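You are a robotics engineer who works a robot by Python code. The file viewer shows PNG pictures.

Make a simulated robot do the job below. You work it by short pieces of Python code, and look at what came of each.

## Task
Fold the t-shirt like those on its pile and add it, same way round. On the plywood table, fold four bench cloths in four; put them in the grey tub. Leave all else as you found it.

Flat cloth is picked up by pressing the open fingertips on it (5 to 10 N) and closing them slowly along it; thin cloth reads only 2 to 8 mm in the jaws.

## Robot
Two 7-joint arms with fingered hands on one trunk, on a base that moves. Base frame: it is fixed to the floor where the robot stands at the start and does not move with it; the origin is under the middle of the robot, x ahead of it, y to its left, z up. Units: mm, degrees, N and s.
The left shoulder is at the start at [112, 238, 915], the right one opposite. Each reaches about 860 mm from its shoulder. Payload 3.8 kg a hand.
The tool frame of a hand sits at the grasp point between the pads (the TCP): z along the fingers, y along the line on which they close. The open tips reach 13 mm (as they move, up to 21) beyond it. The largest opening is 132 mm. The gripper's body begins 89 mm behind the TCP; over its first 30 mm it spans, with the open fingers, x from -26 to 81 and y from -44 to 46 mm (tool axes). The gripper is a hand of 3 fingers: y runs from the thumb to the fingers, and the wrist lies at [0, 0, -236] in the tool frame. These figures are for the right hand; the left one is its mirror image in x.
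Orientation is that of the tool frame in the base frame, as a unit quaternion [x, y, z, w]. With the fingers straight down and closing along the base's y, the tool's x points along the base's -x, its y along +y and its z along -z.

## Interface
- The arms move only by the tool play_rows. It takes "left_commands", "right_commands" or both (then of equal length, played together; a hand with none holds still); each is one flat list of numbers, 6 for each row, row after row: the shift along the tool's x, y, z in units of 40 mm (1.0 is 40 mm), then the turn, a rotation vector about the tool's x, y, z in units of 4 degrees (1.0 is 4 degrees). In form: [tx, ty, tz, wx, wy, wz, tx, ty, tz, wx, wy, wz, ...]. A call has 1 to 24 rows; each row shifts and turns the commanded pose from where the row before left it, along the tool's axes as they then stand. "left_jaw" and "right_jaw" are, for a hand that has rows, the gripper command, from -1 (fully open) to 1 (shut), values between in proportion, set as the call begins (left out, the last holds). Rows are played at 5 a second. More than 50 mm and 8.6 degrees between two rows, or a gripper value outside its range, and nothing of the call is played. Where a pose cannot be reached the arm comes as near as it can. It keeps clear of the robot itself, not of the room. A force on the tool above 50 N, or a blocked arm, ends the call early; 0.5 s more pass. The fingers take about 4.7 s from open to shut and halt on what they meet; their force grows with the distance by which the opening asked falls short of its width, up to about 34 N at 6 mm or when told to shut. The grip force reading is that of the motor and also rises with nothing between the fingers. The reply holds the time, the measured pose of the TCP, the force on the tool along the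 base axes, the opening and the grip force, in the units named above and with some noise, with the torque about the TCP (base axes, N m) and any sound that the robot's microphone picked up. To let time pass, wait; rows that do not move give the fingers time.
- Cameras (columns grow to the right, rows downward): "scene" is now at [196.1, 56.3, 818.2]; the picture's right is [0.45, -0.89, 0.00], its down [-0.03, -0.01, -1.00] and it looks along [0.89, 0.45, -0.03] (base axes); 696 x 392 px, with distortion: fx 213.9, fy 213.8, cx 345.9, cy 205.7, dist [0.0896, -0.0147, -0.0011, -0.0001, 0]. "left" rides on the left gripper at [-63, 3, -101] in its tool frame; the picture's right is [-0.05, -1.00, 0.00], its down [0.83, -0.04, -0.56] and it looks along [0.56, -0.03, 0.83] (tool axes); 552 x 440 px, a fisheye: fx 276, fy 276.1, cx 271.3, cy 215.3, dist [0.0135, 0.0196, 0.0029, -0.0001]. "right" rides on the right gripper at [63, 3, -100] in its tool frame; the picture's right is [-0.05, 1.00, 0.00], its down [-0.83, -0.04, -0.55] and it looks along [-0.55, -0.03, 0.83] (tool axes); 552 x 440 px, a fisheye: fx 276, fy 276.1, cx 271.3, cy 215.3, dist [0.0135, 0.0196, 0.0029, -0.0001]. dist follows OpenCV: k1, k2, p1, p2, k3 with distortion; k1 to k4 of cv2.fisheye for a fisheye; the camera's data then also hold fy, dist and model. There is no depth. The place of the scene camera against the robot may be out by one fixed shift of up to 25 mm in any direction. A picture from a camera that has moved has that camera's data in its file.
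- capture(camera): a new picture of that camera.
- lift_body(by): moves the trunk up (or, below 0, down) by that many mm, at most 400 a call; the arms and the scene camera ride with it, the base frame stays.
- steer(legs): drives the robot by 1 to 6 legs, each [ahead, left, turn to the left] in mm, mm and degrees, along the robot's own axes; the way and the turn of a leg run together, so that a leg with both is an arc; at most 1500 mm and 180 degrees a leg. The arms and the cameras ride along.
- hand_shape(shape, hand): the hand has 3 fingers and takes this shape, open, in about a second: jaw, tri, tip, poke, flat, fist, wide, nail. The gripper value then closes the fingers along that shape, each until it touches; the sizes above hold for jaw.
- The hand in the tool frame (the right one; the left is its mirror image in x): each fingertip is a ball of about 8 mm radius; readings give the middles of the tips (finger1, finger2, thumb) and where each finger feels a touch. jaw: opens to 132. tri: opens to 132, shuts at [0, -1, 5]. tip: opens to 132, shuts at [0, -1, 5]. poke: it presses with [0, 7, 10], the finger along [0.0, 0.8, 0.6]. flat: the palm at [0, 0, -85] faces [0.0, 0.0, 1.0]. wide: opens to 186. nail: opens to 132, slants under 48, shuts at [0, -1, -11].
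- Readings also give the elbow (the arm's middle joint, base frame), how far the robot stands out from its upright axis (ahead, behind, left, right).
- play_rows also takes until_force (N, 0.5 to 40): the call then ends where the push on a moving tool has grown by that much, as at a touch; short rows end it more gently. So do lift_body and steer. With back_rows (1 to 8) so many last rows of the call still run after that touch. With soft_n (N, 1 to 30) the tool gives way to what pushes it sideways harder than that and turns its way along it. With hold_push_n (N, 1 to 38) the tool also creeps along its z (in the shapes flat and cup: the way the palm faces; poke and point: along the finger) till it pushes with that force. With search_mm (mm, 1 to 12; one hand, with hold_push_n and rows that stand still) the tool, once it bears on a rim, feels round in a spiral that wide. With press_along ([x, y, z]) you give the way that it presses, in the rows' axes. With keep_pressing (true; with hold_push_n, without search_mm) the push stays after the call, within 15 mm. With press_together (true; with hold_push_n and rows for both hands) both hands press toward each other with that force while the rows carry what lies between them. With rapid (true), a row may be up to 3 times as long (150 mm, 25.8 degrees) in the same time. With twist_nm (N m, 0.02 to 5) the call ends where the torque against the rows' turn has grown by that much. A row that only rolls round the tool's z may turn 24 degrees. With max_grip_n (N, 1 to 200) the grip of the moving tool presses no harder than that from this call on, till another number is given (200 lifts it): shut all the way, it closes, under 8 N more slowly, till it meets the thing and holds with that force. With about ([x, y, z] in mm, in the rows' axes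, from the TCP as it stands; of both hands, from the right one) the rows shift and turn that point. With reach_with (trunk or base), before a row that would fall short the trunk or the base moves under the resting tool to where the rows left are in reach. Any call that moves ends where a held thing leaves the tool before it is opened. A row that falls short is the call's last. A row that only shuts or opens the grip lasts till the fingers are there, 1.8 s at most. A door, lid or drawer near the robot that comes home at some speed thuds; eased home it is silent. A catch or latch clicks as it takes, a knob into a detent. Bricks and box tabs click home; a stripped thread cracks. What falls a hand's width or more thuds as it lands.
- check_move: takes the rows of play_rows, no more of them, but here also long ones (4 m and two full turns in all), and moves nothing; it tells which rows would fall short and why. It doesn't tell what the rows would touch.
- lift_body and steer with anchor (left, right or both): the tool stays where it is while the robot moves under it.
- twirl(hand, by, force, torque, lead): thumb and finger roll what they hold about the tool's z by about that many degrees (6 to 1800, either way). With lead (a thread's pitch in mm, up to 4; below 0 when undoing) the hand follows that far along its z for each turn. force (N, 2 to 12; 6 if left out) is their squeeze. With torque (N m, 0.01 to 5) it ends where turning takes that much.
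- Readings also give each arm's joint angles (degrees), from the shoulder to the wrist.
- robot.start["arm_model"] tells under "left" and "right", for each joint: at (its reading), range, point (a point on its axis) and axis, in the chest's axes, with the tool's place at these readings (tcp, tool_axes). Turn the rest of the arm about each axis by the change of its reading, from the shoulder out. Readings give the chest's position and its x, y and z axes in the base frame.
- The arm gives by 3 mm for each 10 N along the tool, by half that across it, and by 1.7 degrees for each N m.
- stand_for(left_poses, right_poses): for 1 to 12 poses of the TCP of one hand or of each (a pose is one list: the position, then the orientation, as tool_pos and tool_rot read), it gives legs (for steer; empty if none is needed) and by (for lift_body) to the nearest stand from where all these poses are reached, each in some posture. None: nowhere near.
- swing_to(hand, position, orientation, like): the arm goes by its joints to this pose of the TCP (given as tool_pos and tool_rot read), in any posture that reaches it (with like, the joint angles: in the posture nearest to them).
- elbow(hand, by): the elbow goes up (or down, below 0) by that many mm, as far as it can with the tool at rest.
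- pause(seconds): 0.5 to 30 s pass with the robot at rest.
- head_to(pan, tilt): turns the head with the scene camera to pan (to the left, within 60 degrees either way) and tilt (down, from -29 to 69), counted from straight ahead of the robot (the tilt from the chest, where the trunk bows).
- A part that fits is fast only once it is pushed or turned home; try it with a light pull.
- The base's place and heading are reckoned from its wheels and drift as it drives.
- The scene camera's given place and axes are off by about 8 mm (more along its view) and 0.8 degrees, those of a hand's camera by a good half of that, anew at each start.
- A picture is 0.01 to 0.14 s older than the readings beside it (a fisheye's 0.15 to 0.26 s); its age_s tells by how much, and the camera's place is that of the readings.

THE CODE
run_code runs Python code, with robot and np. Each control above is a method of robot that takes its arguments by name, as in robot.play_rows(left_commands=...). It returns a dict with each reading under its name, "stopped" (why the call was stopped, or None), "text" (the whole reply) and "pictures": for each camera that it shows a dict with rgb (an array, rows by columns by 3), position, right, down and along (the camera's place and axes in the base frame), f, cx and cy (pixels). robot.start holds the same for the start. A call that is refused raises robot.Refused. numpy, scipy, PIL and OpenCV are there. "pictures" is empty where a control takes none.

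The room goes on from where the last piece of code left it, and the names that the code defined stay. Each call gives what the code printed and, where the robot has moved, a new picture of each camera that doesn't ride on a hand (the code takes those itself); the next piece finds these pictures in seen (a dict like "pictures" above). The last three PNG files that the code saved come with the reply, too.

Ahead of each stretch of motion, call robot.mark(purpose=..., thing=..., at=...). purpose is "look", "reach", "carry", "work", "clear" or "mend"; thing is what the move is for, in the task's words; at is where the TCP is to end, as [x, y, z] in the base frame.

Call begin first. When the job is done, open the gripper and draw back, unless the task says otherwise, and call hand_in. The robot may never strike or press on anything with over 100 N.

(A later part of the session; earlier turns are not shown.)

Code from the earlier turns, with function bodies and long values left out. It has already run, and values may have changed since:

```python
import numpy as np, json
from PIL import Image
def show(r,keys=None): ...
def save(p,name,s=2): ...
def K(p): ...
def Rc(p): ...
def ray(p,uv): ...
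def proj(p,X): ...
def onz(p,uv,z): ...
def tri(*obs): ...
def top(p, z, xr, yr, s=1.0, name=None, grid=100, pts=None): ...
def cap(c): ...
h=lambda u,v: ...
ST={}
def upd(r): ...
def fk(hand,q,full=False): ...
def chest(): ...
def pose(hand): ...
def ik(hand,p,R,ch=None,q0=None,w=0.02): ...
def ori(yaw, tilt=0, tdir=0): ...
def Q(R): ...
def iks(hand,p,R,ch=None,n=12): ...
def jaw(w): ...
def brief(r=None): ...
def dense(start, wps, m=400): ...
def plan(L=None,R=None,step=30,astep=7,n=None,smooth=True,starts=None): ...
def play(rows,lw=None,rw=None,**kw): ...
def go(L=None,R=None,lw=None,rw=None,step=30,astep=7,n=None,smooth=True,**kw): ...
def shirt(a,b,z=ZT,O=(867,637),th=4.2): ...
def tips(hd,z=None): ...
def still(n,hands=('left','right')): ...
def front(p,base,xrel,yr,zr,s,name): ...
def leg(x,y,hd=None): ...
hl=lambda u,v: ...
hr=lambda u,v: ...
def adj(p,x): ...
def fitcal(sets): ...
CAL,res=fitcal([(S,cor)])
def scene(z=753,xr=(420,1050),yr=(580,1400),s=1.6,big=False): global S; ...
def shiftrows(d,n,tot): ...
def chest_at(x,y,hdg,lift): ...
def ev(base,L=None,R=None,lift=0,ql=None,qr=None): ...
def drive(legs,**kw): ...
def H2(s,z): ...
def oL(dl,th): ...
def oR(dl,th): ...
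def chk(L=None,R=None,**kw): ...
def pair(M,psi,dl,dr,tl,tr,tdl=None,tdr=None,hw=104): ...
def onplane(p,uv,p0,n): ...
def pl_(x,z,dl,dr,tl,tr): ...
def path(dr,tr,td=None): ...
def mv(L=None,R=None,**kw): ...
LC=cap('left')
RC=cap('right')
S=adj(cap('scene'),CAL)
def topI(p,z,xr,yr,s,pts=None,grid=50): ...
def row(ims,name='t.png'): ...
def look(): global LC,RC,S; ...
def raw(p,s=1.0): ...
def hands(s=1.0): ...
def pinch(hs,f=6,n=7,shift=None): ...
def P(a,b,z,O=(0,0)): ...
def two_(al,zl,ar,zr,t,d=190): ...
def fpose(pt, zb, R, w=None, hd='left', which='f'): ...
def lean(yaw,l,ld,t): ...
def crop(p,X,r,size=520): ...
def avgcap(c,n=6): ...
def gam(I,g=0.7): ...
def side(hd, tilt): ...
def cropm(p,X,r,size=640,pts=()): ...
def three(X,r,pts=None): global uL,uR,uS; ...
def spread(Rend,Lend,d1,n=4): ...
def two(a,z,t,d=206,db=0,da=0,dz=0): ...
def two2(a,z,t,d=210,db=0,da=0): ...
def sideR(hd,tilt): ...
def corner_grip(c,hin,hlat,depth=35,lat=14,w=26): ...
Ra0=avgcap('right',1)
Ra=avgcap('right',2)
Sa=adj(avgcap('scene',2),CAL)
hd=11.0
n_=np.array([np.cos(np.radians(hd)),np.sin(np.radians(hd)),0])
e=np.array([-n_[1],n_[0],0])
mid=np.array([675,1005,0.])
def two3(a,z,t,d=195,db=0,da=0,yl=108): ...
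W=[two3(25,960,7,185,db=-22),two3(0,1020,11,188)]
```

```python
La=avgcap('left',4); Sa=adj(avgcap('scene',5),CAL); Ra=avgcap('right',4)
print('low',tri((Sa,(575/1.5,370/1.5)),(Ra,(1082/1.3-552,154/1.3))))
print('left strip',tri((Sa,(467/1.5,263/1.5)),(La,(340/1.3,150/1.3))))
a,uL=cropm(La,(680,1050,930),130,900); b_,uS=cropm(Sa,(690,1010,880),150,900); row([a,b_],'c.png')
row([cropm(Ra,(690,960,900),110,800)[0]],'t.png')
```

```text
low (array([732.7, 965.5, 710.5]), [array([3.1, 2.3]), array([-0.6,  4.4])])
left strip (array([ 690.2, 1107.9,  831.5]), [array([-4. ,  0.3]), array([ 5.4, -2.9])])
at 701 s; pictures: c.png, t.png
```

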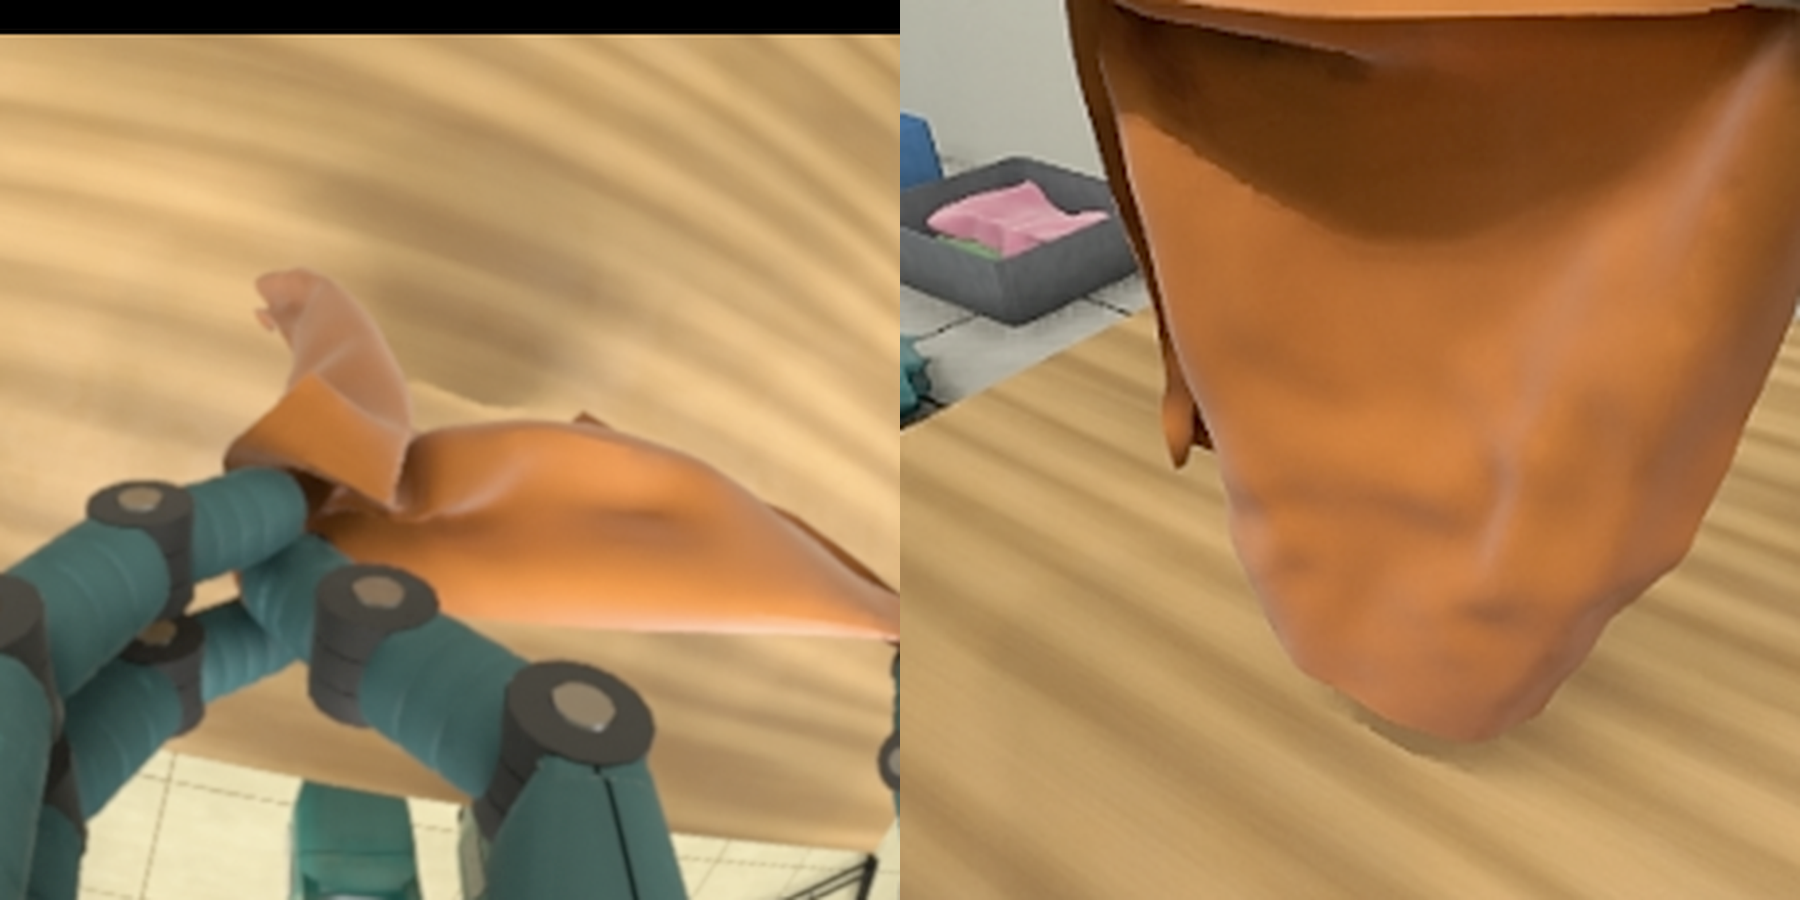

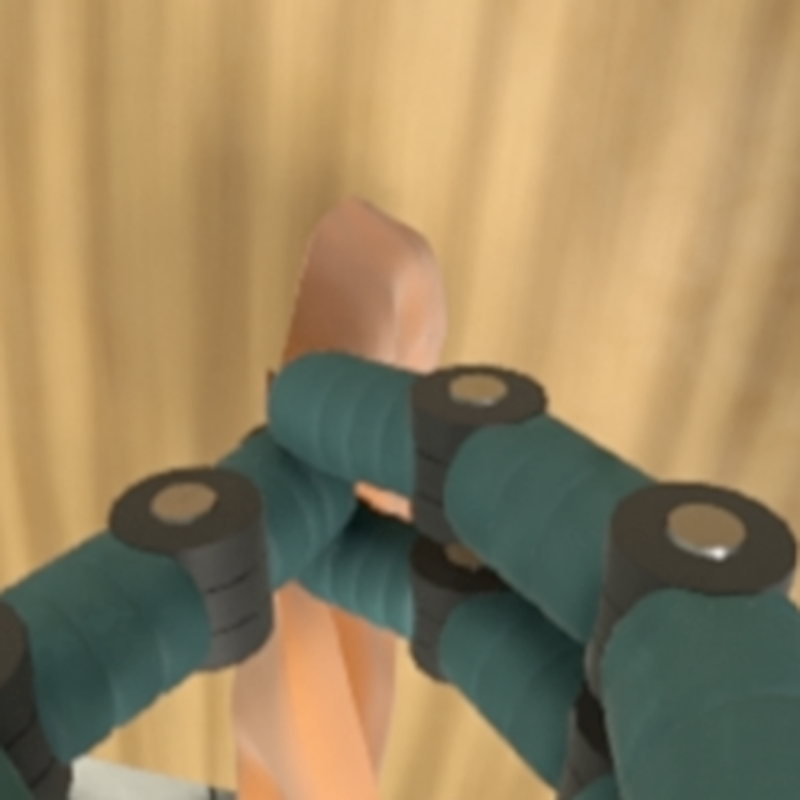

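```python
def two4(a,z,t,d,yl,yr,db=0,da=0):
    m=mid+a*n_+db*e; m[2]=z
    return (m+e*d/2+da*n_,ori(yl,t,hd)),(m-e*d/2-da*n_,ori(yr,t,hd))
w=two4(25,1020,-14,184,142,163)
mv(L=[w[0]],R=[w[1]],step=12,astep=5)
robot.pause(seconds=0.6)
look(); row([raw(S,1.5)],'s.png'); row([raw(LC,1.3),raw(RC,1.3)],'h.png')
```

```text
9 rows: every row is in reach
t 702.9 stopped None base [323.5, 783.9, 11.4] trunk [-481.0, 0.0]
  left [682.0, 1100.1, 1019.7] F [-0.2, 0.4, 0.4] w 0.0 g 33.1 q [90, 67, -72, 98, -71, 99, 3]
  right [716.4, 919.7, 1020.7] F [-0.3, 0.0, 1.2] w 0.0 g 33.7 q [104, 24, -77, 74, -68, 93, 100]
  left_touch [[-10.7, 21.9, 15.0], [11.8, 21.0, 15.1], None]
  right_touch [[9.8, 2.1, 15.2], None, None]
at 704 s; pictures: scene, s.png, h.png
```

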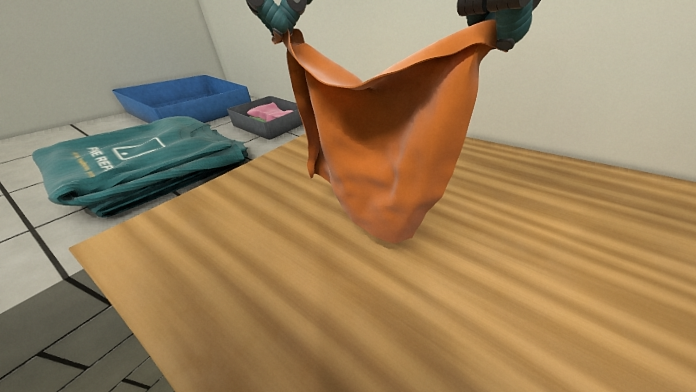

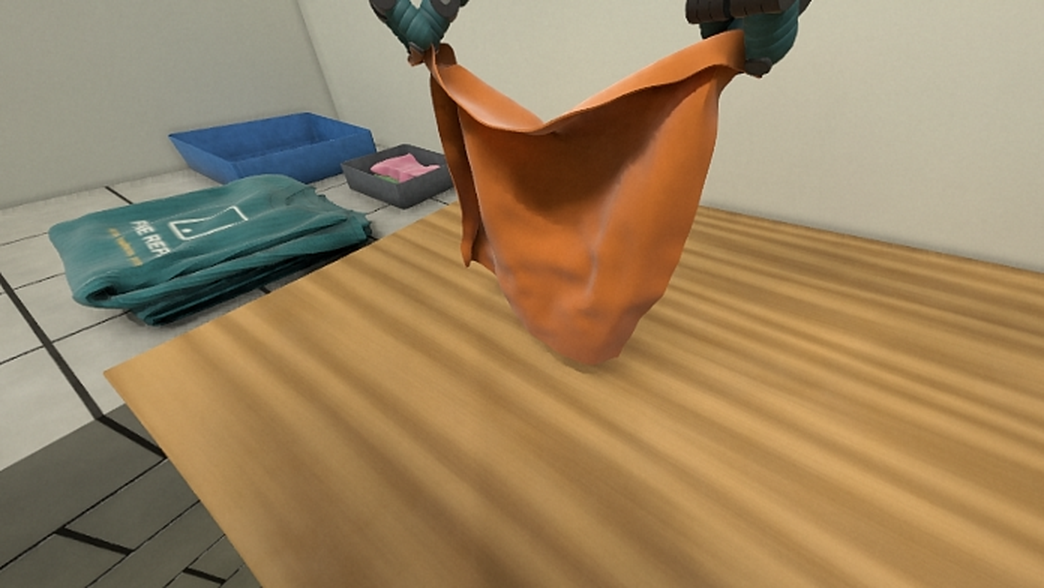

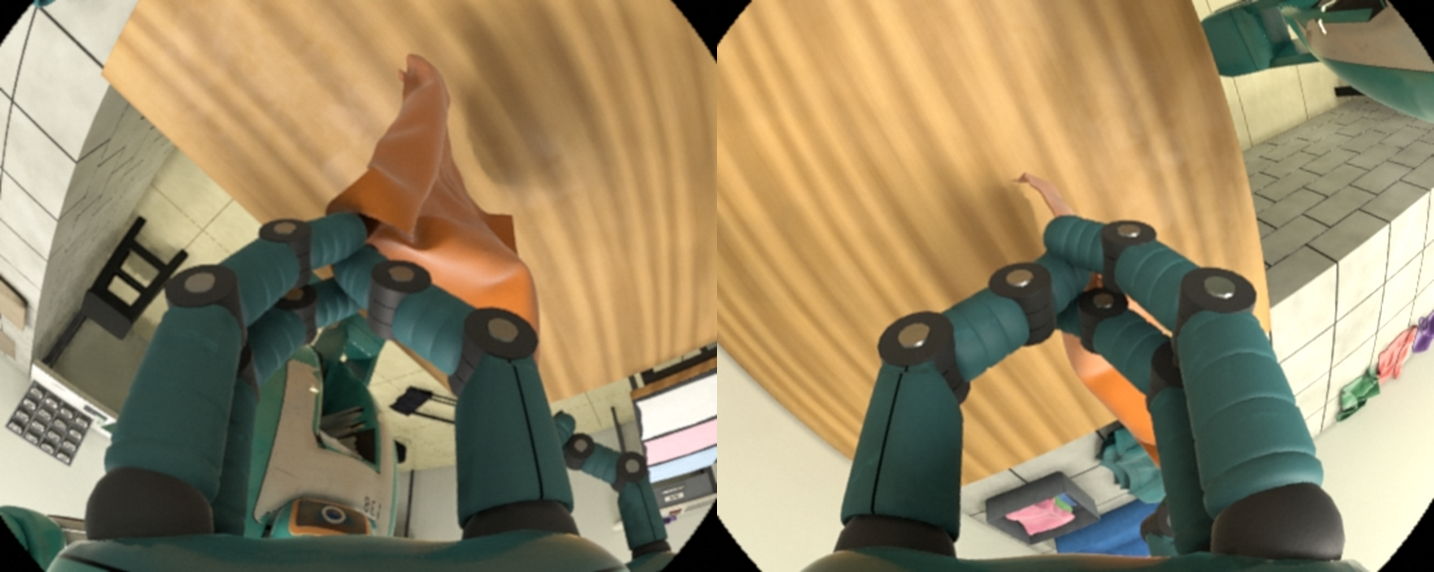

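```python
La=avgcap('left',4); Sa=adj(avgcap('scene',5),CAL); Ra=avgcap('right',4)
print('LB',tri((Sa,(467/1.5,266/1.5)),(La,(401/1.3,72/1.3))))
print('RB',tri((La,(513/1.3,215/1.3)),(Ra,(1011/1.3-552,181/1.3))))
X=tri((La,(513/1.3,215/1.3)),(Ra,(1011/1.3-552,181/1.3)))[0]; print(proj(Sa,X)*1.5)
a,uL=cropm(La,(690,1090,990),70,900); b_,uS=cropm(Sa,(690,1090,990),70,900); row([a,b_],'c.png')
```

```text
LB (array([ 701.9, 1116.3,  818.2]), [array([-1.4,  0.1]), array([2.5, 0.4])])
RB (array([725.9, 930.6, 783.7]), [array([ 1.9, -0.6]), array([ 2.1, -0.7])])
[[615.83957901 351.54420112]]
at 704 s; pictures: c.png
```

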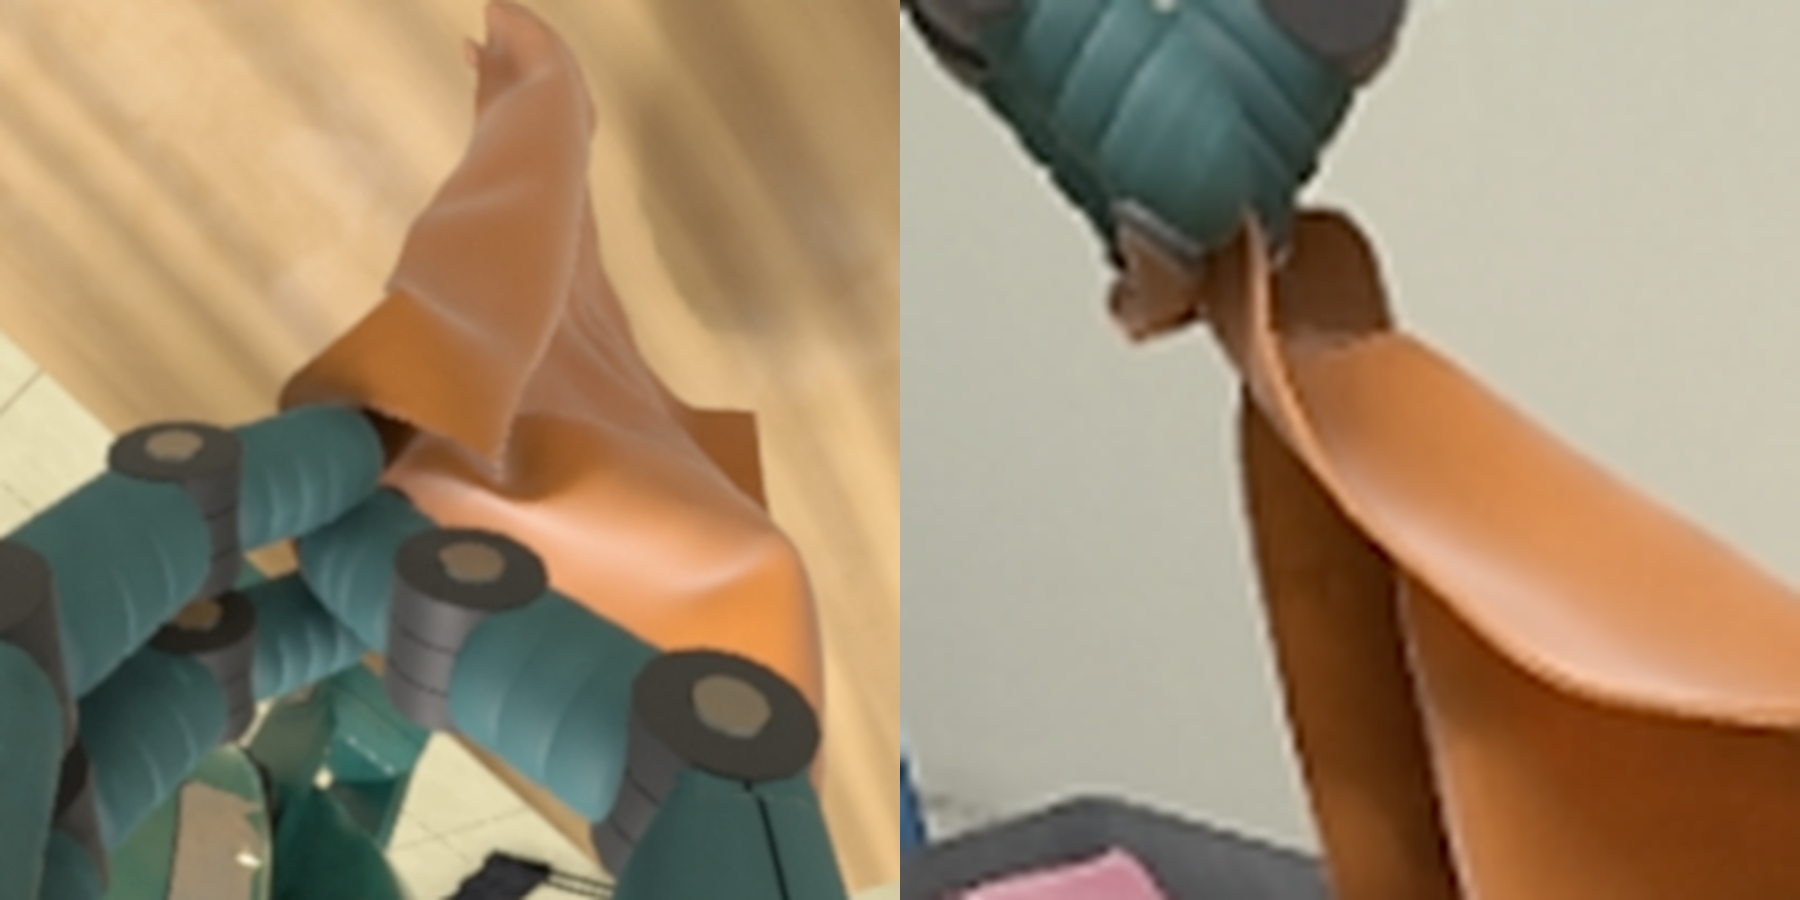

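```python
w=two4(25,1020,-14,204,150,172)
mv(L=[w[0]],R=[w[1]],step=4,astep=3)
robot.pause(seconds=0.5)
look(); row([raw(S,1.5)],'s.png'); row([raw(LC,1.3),raw(RC,1.3)],'h.png')
```

```text
3 rows: every row is in reach
t 704.8 stopped None base [323.5, 783.9, 11.4] trunk [-481.0, 0.0]
  left [680.8, 1110.1, 1020.1] F [-0.1, -0.1, 0.5] w 0.0 g 34.0 q [90, 68, -72, 98, -71, 99, 9]
  right [719.2, 909.7, 1019.4] F [-0.5, 0.3, 0.7] w 0.0 g 34.4 q [104, 25, -76, 75, -68, 94, 91]
  left_touch [[-10.7, 21.9, 15.0], [11.8, 21.0, 15.1], None]
  right_touch [[9.8, 2.1, 15.2], None, None]
at 706 s; pictures: scene, s.png, h.png
```

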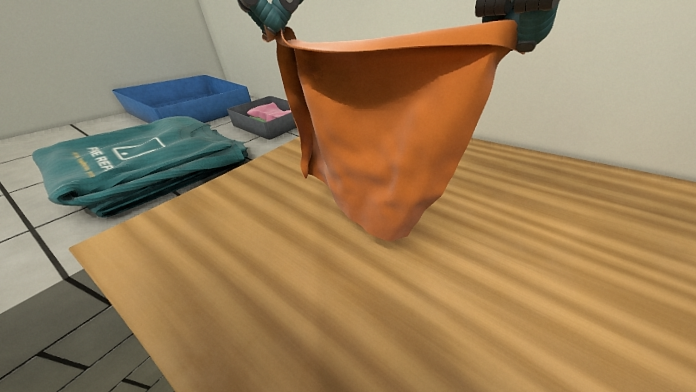

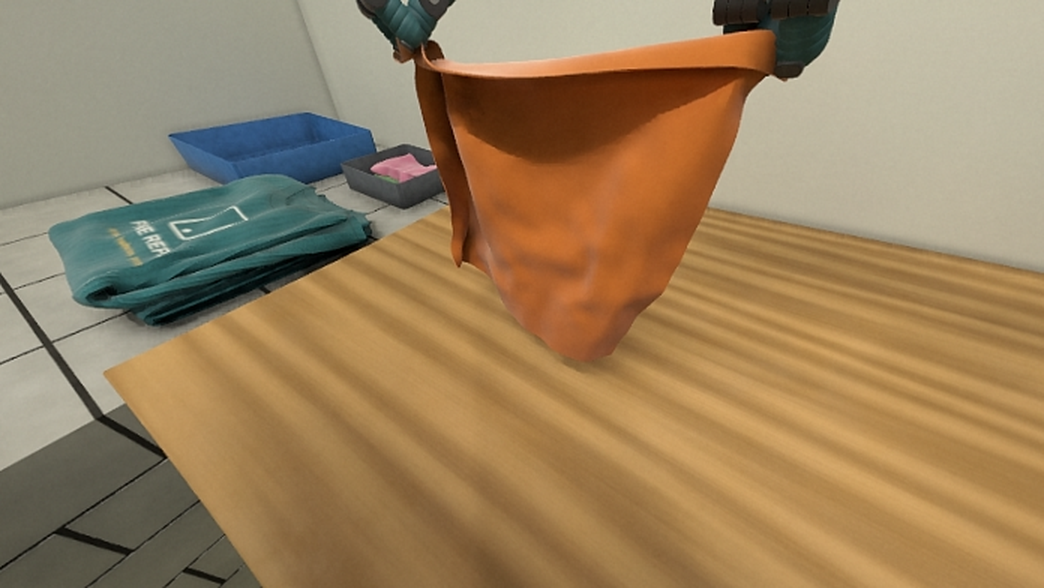

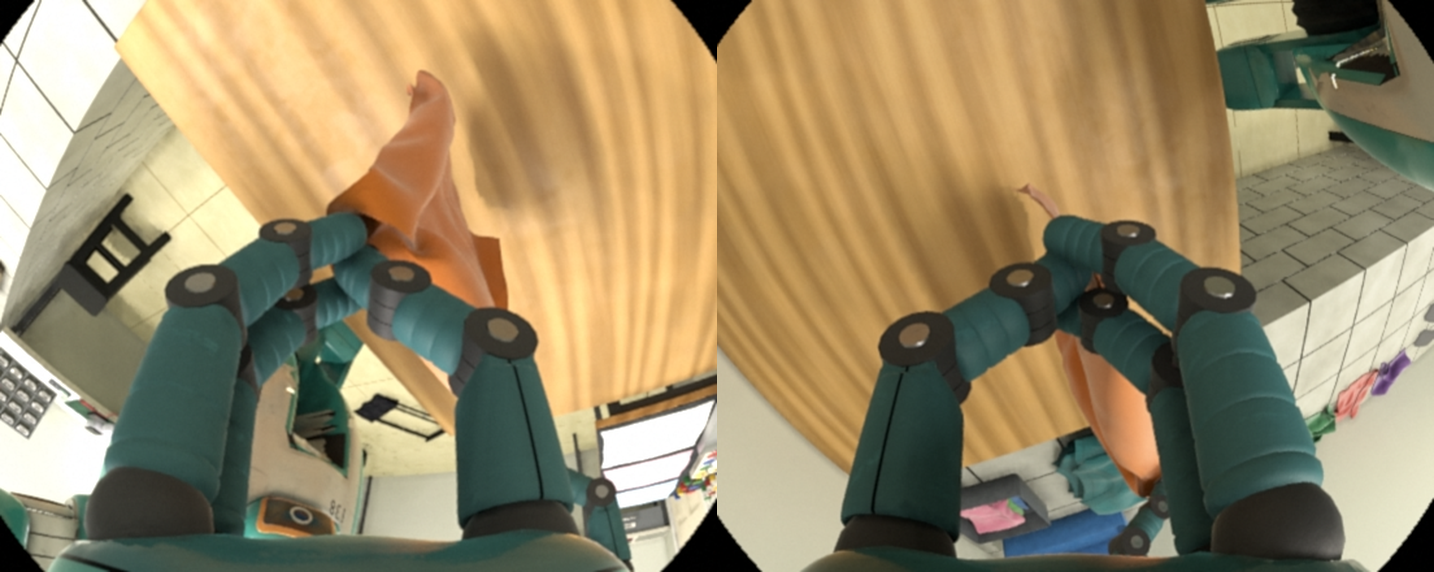

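```python
robot.mark(purpose='work',thing='orange bench cloth: lay the lower half on the table',at=[858,1040,835])
W=[two4(22,988,-13,203,150,173),two4(62,950,-9,203,150,176),two4(125,895,-3,202,148,180),two4(188,832,3,202,145,184)]
mv(L=[w[0] for w in W],R=[w[1] for w in W],step=17)
look(); row([raw(S,1.5),topI(S,750,(600,940),(840,1200),1.7)],'s.png'); row([raw(LC,1.3),raw(RC,1.3)],'h.png')
```

```text
16 rows: every row is in reach
t 710.1 stopped None base [323.5, 783.8, 11.4] trunk [-481.0, 0.0]
  left [840.9, 1140.9, 833.1] F [0.1, -0.2, 0.8] w 0.0 g 33.9 q [78, 47, -79, 65, -93, 72, -12]
  right [878.6, 941.9, 832.1] F [0.0, 0.4, 0.5] w 0.0 g 34.1 q [92, -2, -86, 17, -85, 74, 45]
  left_touch [[-10.7, 21.9, 15.0], [11.8, 21.0, 15.1], None]
  right_touch [[9.8, 2.1, 15.2], None, None]
at 710 s; pictures: scene, s.png, h.png
```

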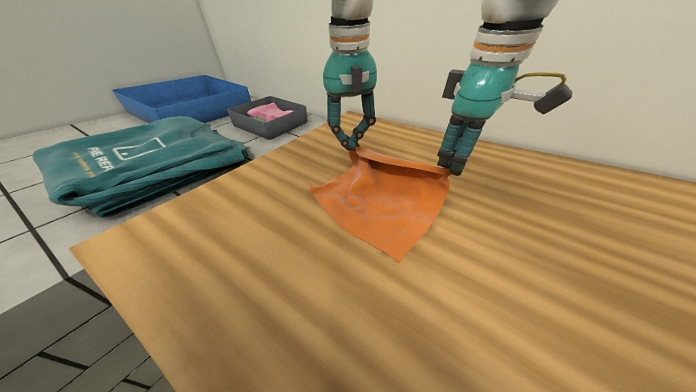

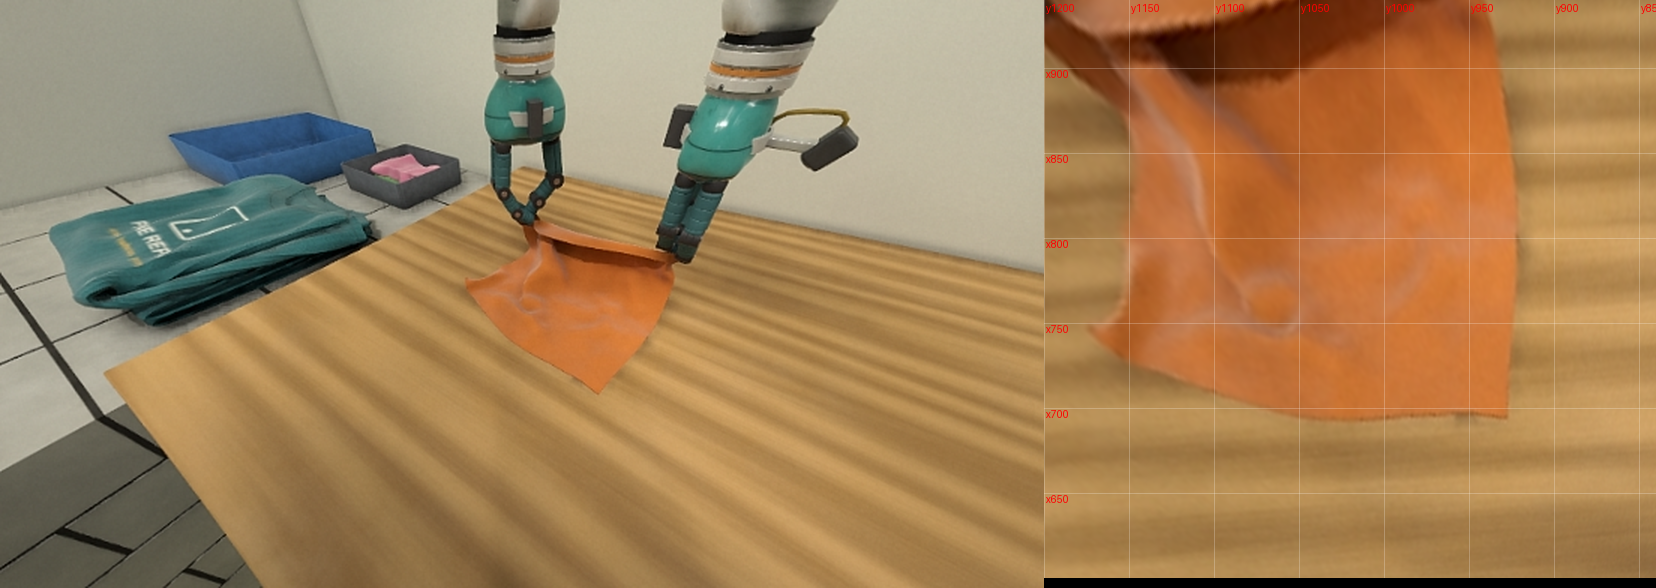

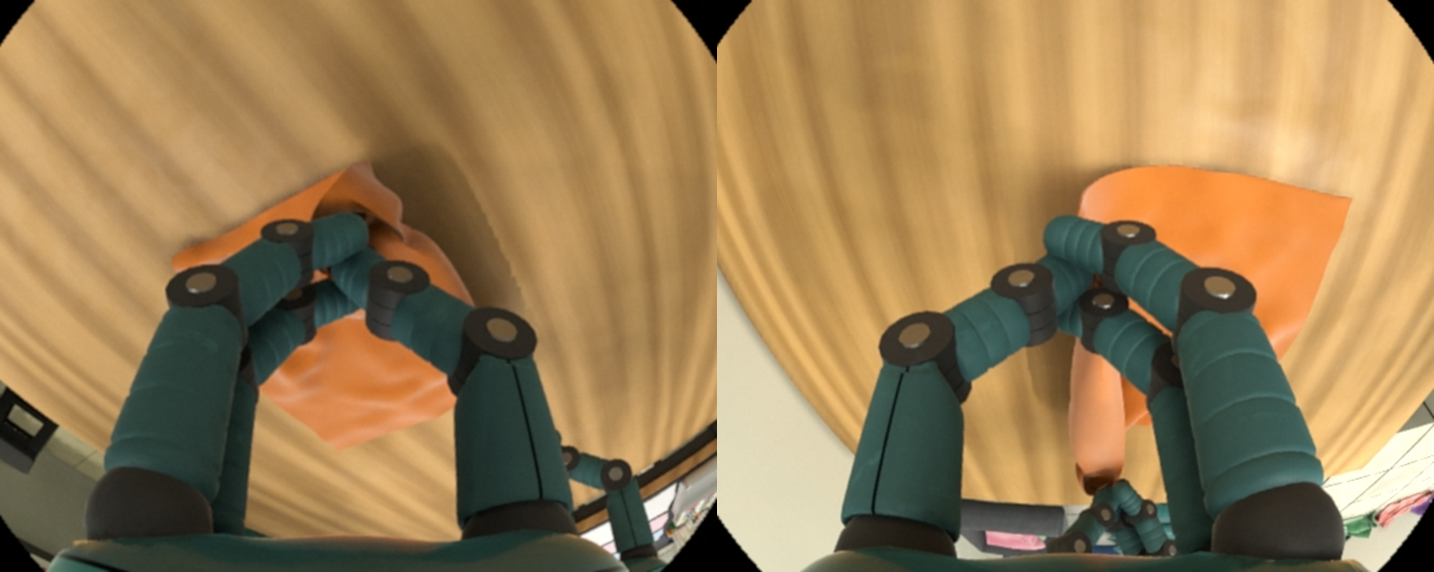

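```python
cr=onz(RC,(1352/1.3-552,198/1.3),750)[0]; cl=tri((S,(466/1.5,280/1.5)),(LC,(172/1.3,264/1.3))); print(cr,cl)
cl=np.array([737,1160,750.]); cr=np.array([702,930,750.])
e=(cl-cr); e/=np.linalg.norm(e); n_=np.array([e[1],-e[0],0]); mid=(cl+cr)/2; hd=float(np.degrees(np.arctan2(n_[1],n_[0]))); print(hd)
robot.mark(purpose='work',thing='orange bench cloth: first fold',at=(mid+24*n_+[0,0,28]).round().tolist())
W=[two4(158,828,10,200,128,172,db=2),two4(115,832,12,201,118,171,db=2),two4(68,815,16,202,110,170,db=2)]
mv(L=[w[0] for w in W],R=[w[1] for w in W],step=14,astep=5)
look(); row([raw(S,1.5),topI(S,752,(600,940),(840,1200),1.7)],'s.png'); row([raw(LC,1.3),raw(RC,1.3)],'h.png')
```

```text
[709.14999498 931.48334421 750.        ] (array([ 735.3, 1163.9,  757.7]), [array([-1.5, -0.4]), array([4.1, 0.5])])
-8.652541791114725
11 rows: every row is in reach
t 712.8 stopped None base [323.5, 783.9, 11.4] trunk [-481.0, 0.0]
  left [801.6, 1135.7, 814.6] F [0.2, -0.2, 0.8] w 0.0 g 34.4 q [71, 60, -80, 90, -104, 56, -32]
  right [772.4, 937.1, 815.6] F [-0.3, 0.0, 0.4] w 0.0 g 33.9 q [94, 13, -97, 76, -105, 70, 110]
  left_touch [[-10.7, 21.9, 15.0], [11.8, 21.0, 15.1], None]
  right_touch [[9.8, 2.1, 15.2], None, None]
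at 713 s; pictures: scene, s.png, h.png
```

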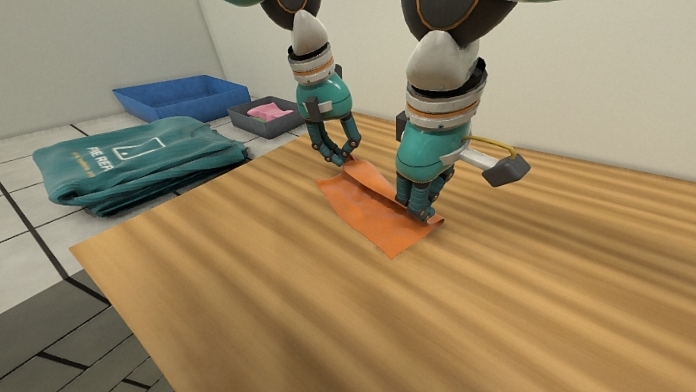

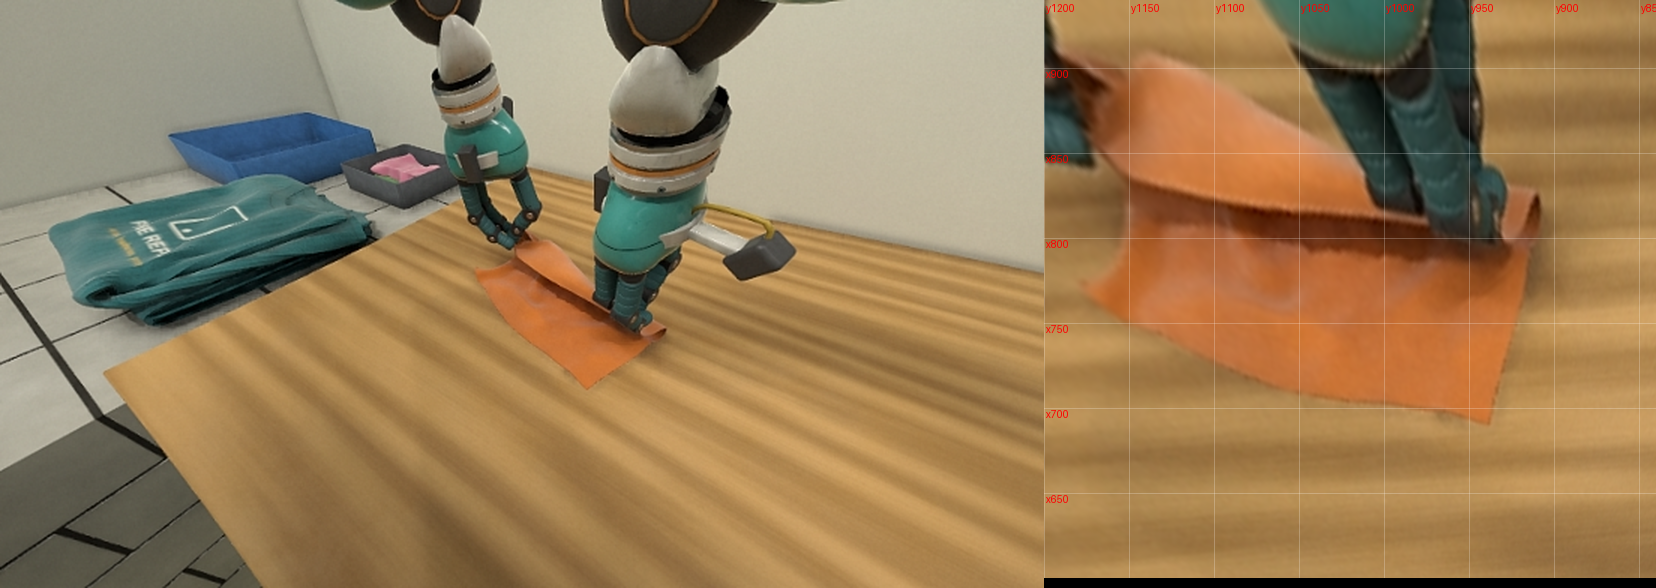

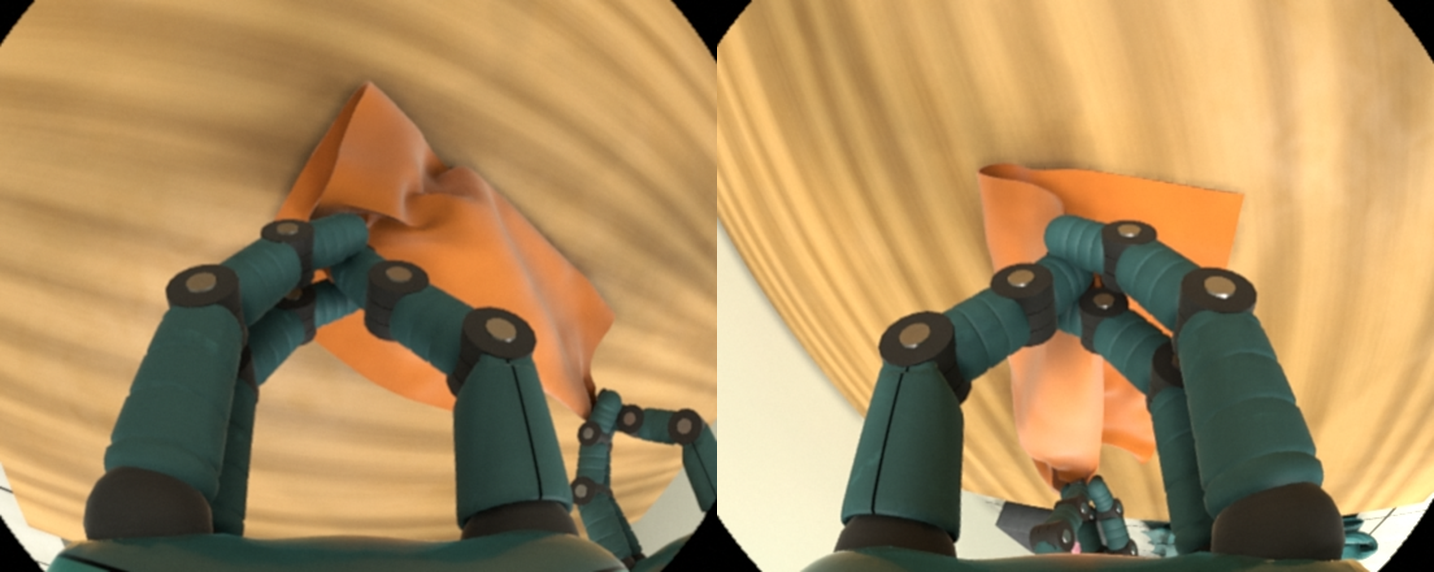

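```python
La=avgcap('left',3); Sa=adj(avgcap('scene',5),CAL); Ra=avgcap('right',3)
print('cr',onz(RC,(1244/1.3-552,195/1.3),750).round(),'foldR',onz(RC,(979/1.3-552,172/1.3),755).round())
print('foldL',onz(LC,(368/1.3,82/1.3),755).round(),'cl',onz(S,(473/1.5,268/1.5),757).round(), tri((S,(473/1.5,268/1.5)),(RC,(1150/1.3-552,460/1.3))))
row([topI(p,753,(660,940),(880,1220),1.85) for p in (La,Sa,Ra)],'t.png')
```

```text
cr [[707. 941. 750.]] foldR [[833. 912. 755.]]
foldL [[ 875. 1147.  755.]] cl [[ 764. 1174.  757.]] (array([ 771.2, 1182.1,  749.3]), [array([-0., -0.]), array([ 0., -0.])])
at 713 s; pictures: t.png
```

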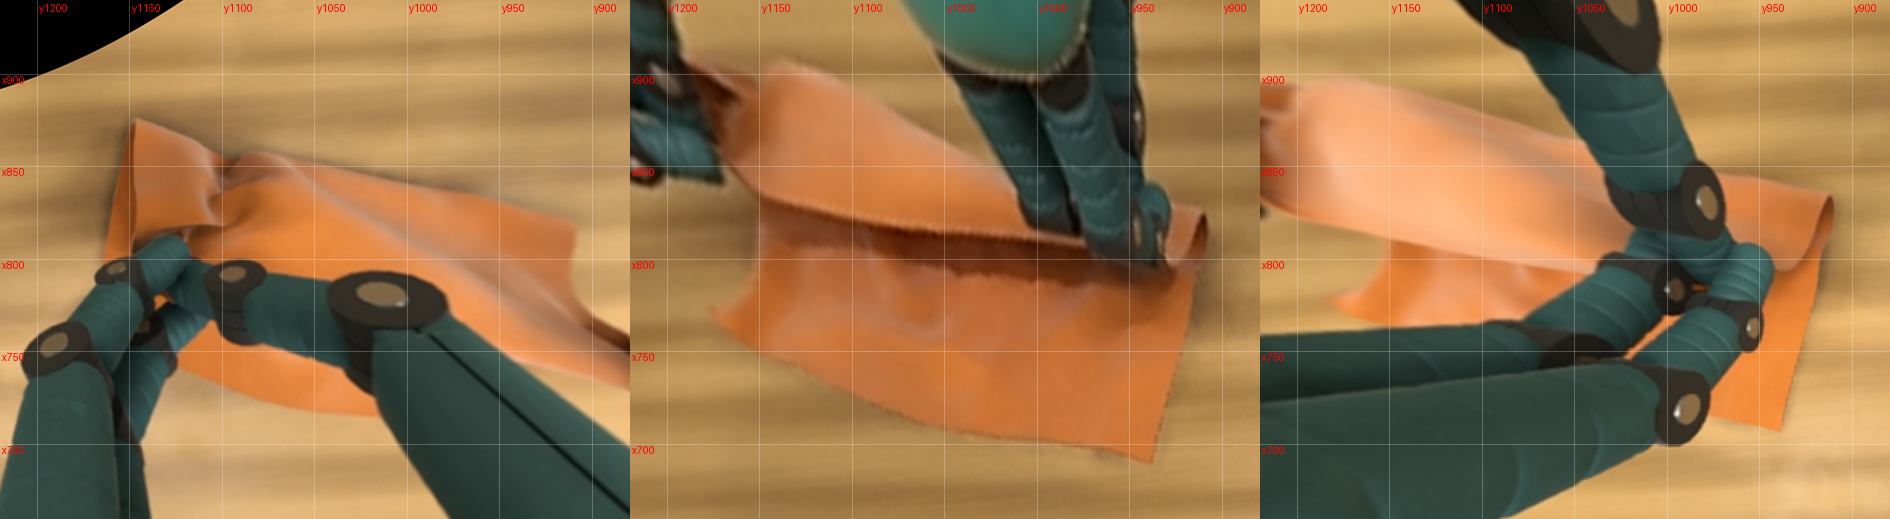

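```python
hd=-14.0
mv(L=[((789,1142,795),ori(100,17,hd)),((779,1146,778),ori(94,18,hd))],R=[((746,946,798),ori(168,18,hd)),((725,953,778),ori(166,20,hd))],step=12,astep=4)
La=avgcap('left',2); Sa=adj(avgcap('scene',3),CAL); Ra=avgcap('right',2)
row([topI(p,753,(660,940),(880,1220),1.85) for p in (La,Sa,Ra)],'t.png'); row([raw(La,1.3),raw(Ra,1.3)],'h.png')
```

```text
6 rows: every row is in reach
t 714.5 stopped None base [323.5, 783.9, 11.4] trunk [-481.0, 0.0]
  left [779.4, 1146.7, 778.4] F [0.4, 0.2, 0.6] w 0.0 g 33.8 q [66, 63, -82, 92, -107, 48, -48]
  right [724.6, 953.3, 777.6] F [-0.2, -0.1, 0.3] w 0.0 g 34.5 q [92, 5, -101, 76, -111, 72, 123]
  left_touch [[-10.7, 21.9, 15.0], [11.8, 21.0, 15.1], None]
  right_touch [[9.8, 2.1, 15.2], None, None]
at 715 s; pictures: scene, t.png, h.png
```

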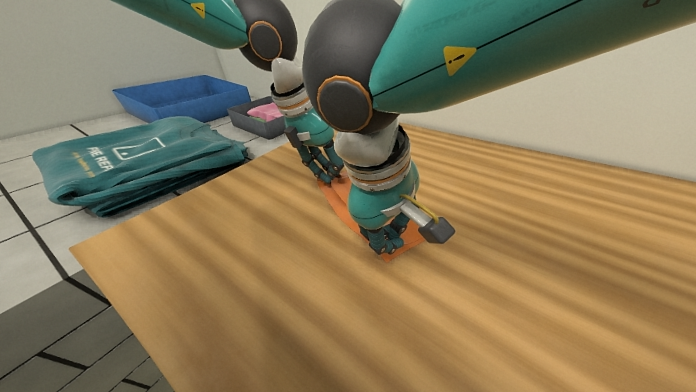

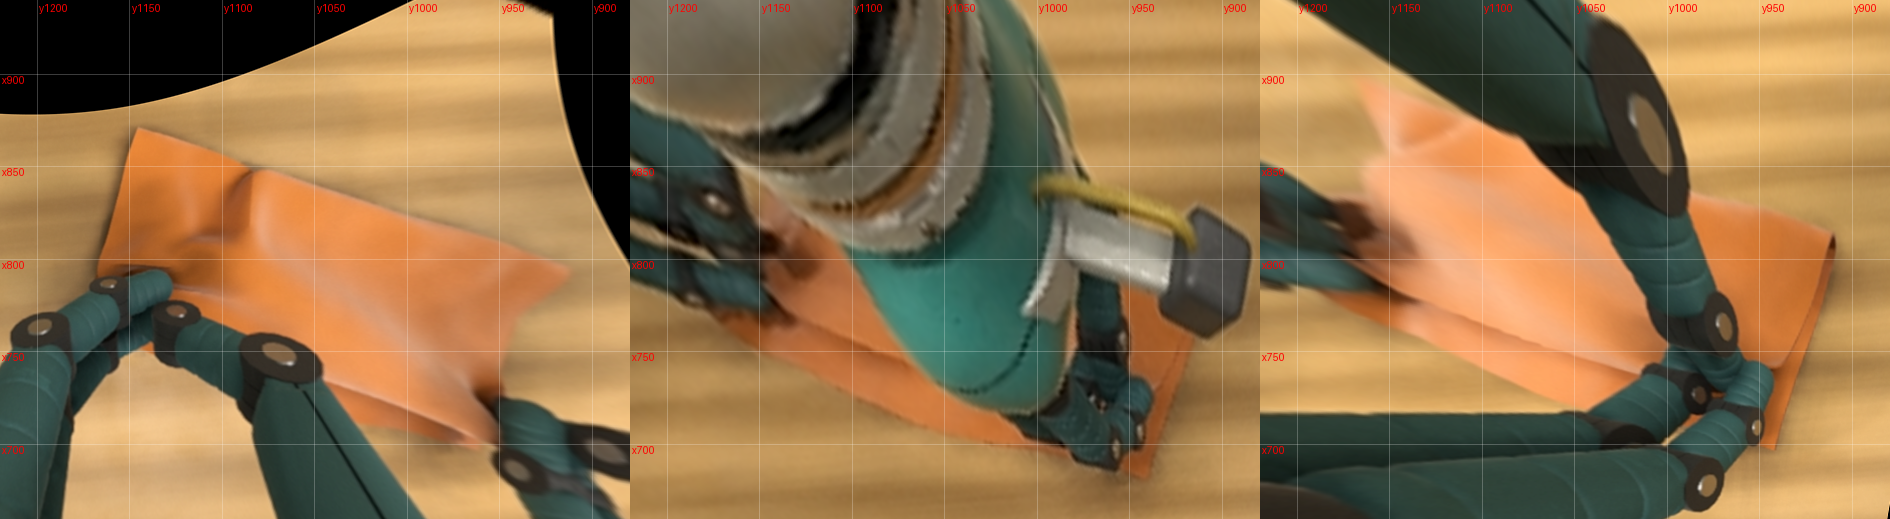

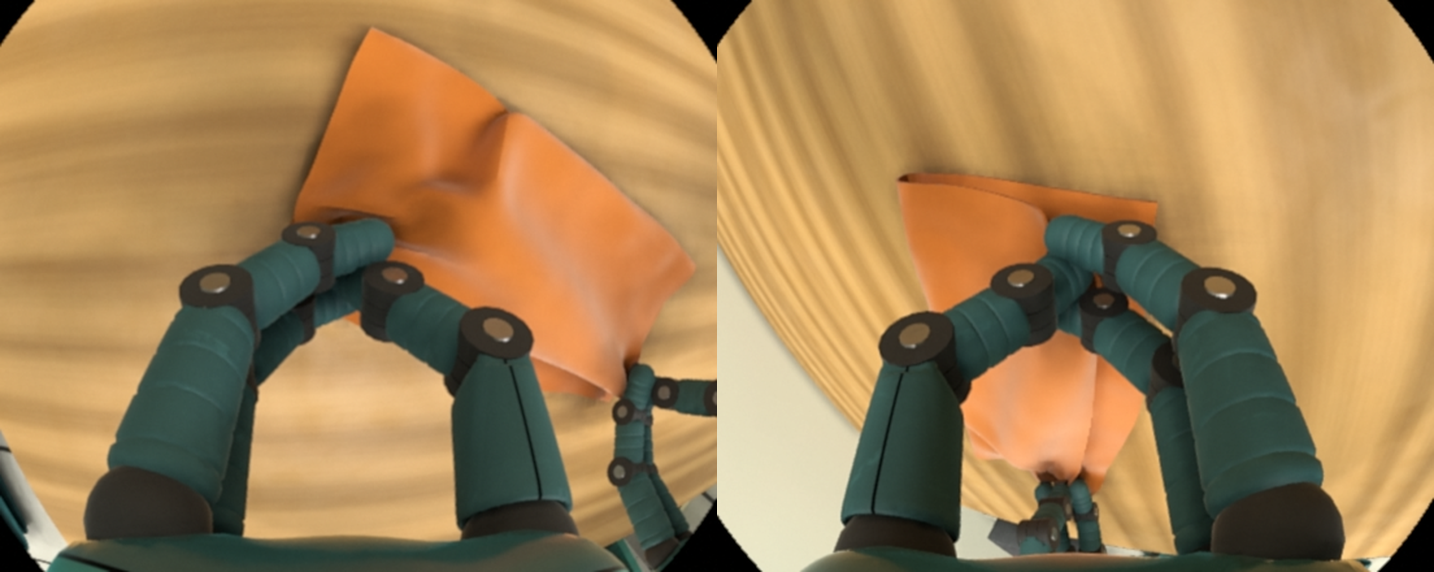

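```python
print(pose('left'), pose('right'))
```

```text
(array([ 779.4, 1146.7,  778.4]), array([[-0.95254616, -0.0555945 ,  0.29927424],
       [-0.08259669,  0.99349947, -0.07833635],
       [-0.29297373, -0.09933805, -0.95094603]])) (array([724.6, 953.3, 777.6]), array([[-0.23231002, -0.91387683,  0.33295825],
       [-0.97264123,  0.21864313, -0.07851257],
       [-0.00104822, -0.34208818, -0.93966727]]))
at 715 s; pictures: none, as the robot has not moved
```

```python
look()
row([Image.fromarray(LC['rgb']),Image.fromarray(RC['rgb'])],'a.png')
Image.fromarray(S['rgb']).resize((1392,784)).save('b.png')
row([topI(LC,752,(620,950),(880,1250),2),topI(RC,752,(620,950),(880,1250),2)],'c.png')
print(tips('left'),tips('right'))
```

```text
[[ 791.3925956  1141.60397322  781.12179387]
 [ 768.76311261 1146.02207649  771.53290116]
 [ 779.8974731  1147.02774915  777.3728189 ]] [[721.63544788 941.46955578 773.28120153]
 [734.43304287 963.80079987 779.67472167]
 [725.83207517 953.41823745 776.43038011]]
at 715 s; pictures: a.png, b.png, c.png
```

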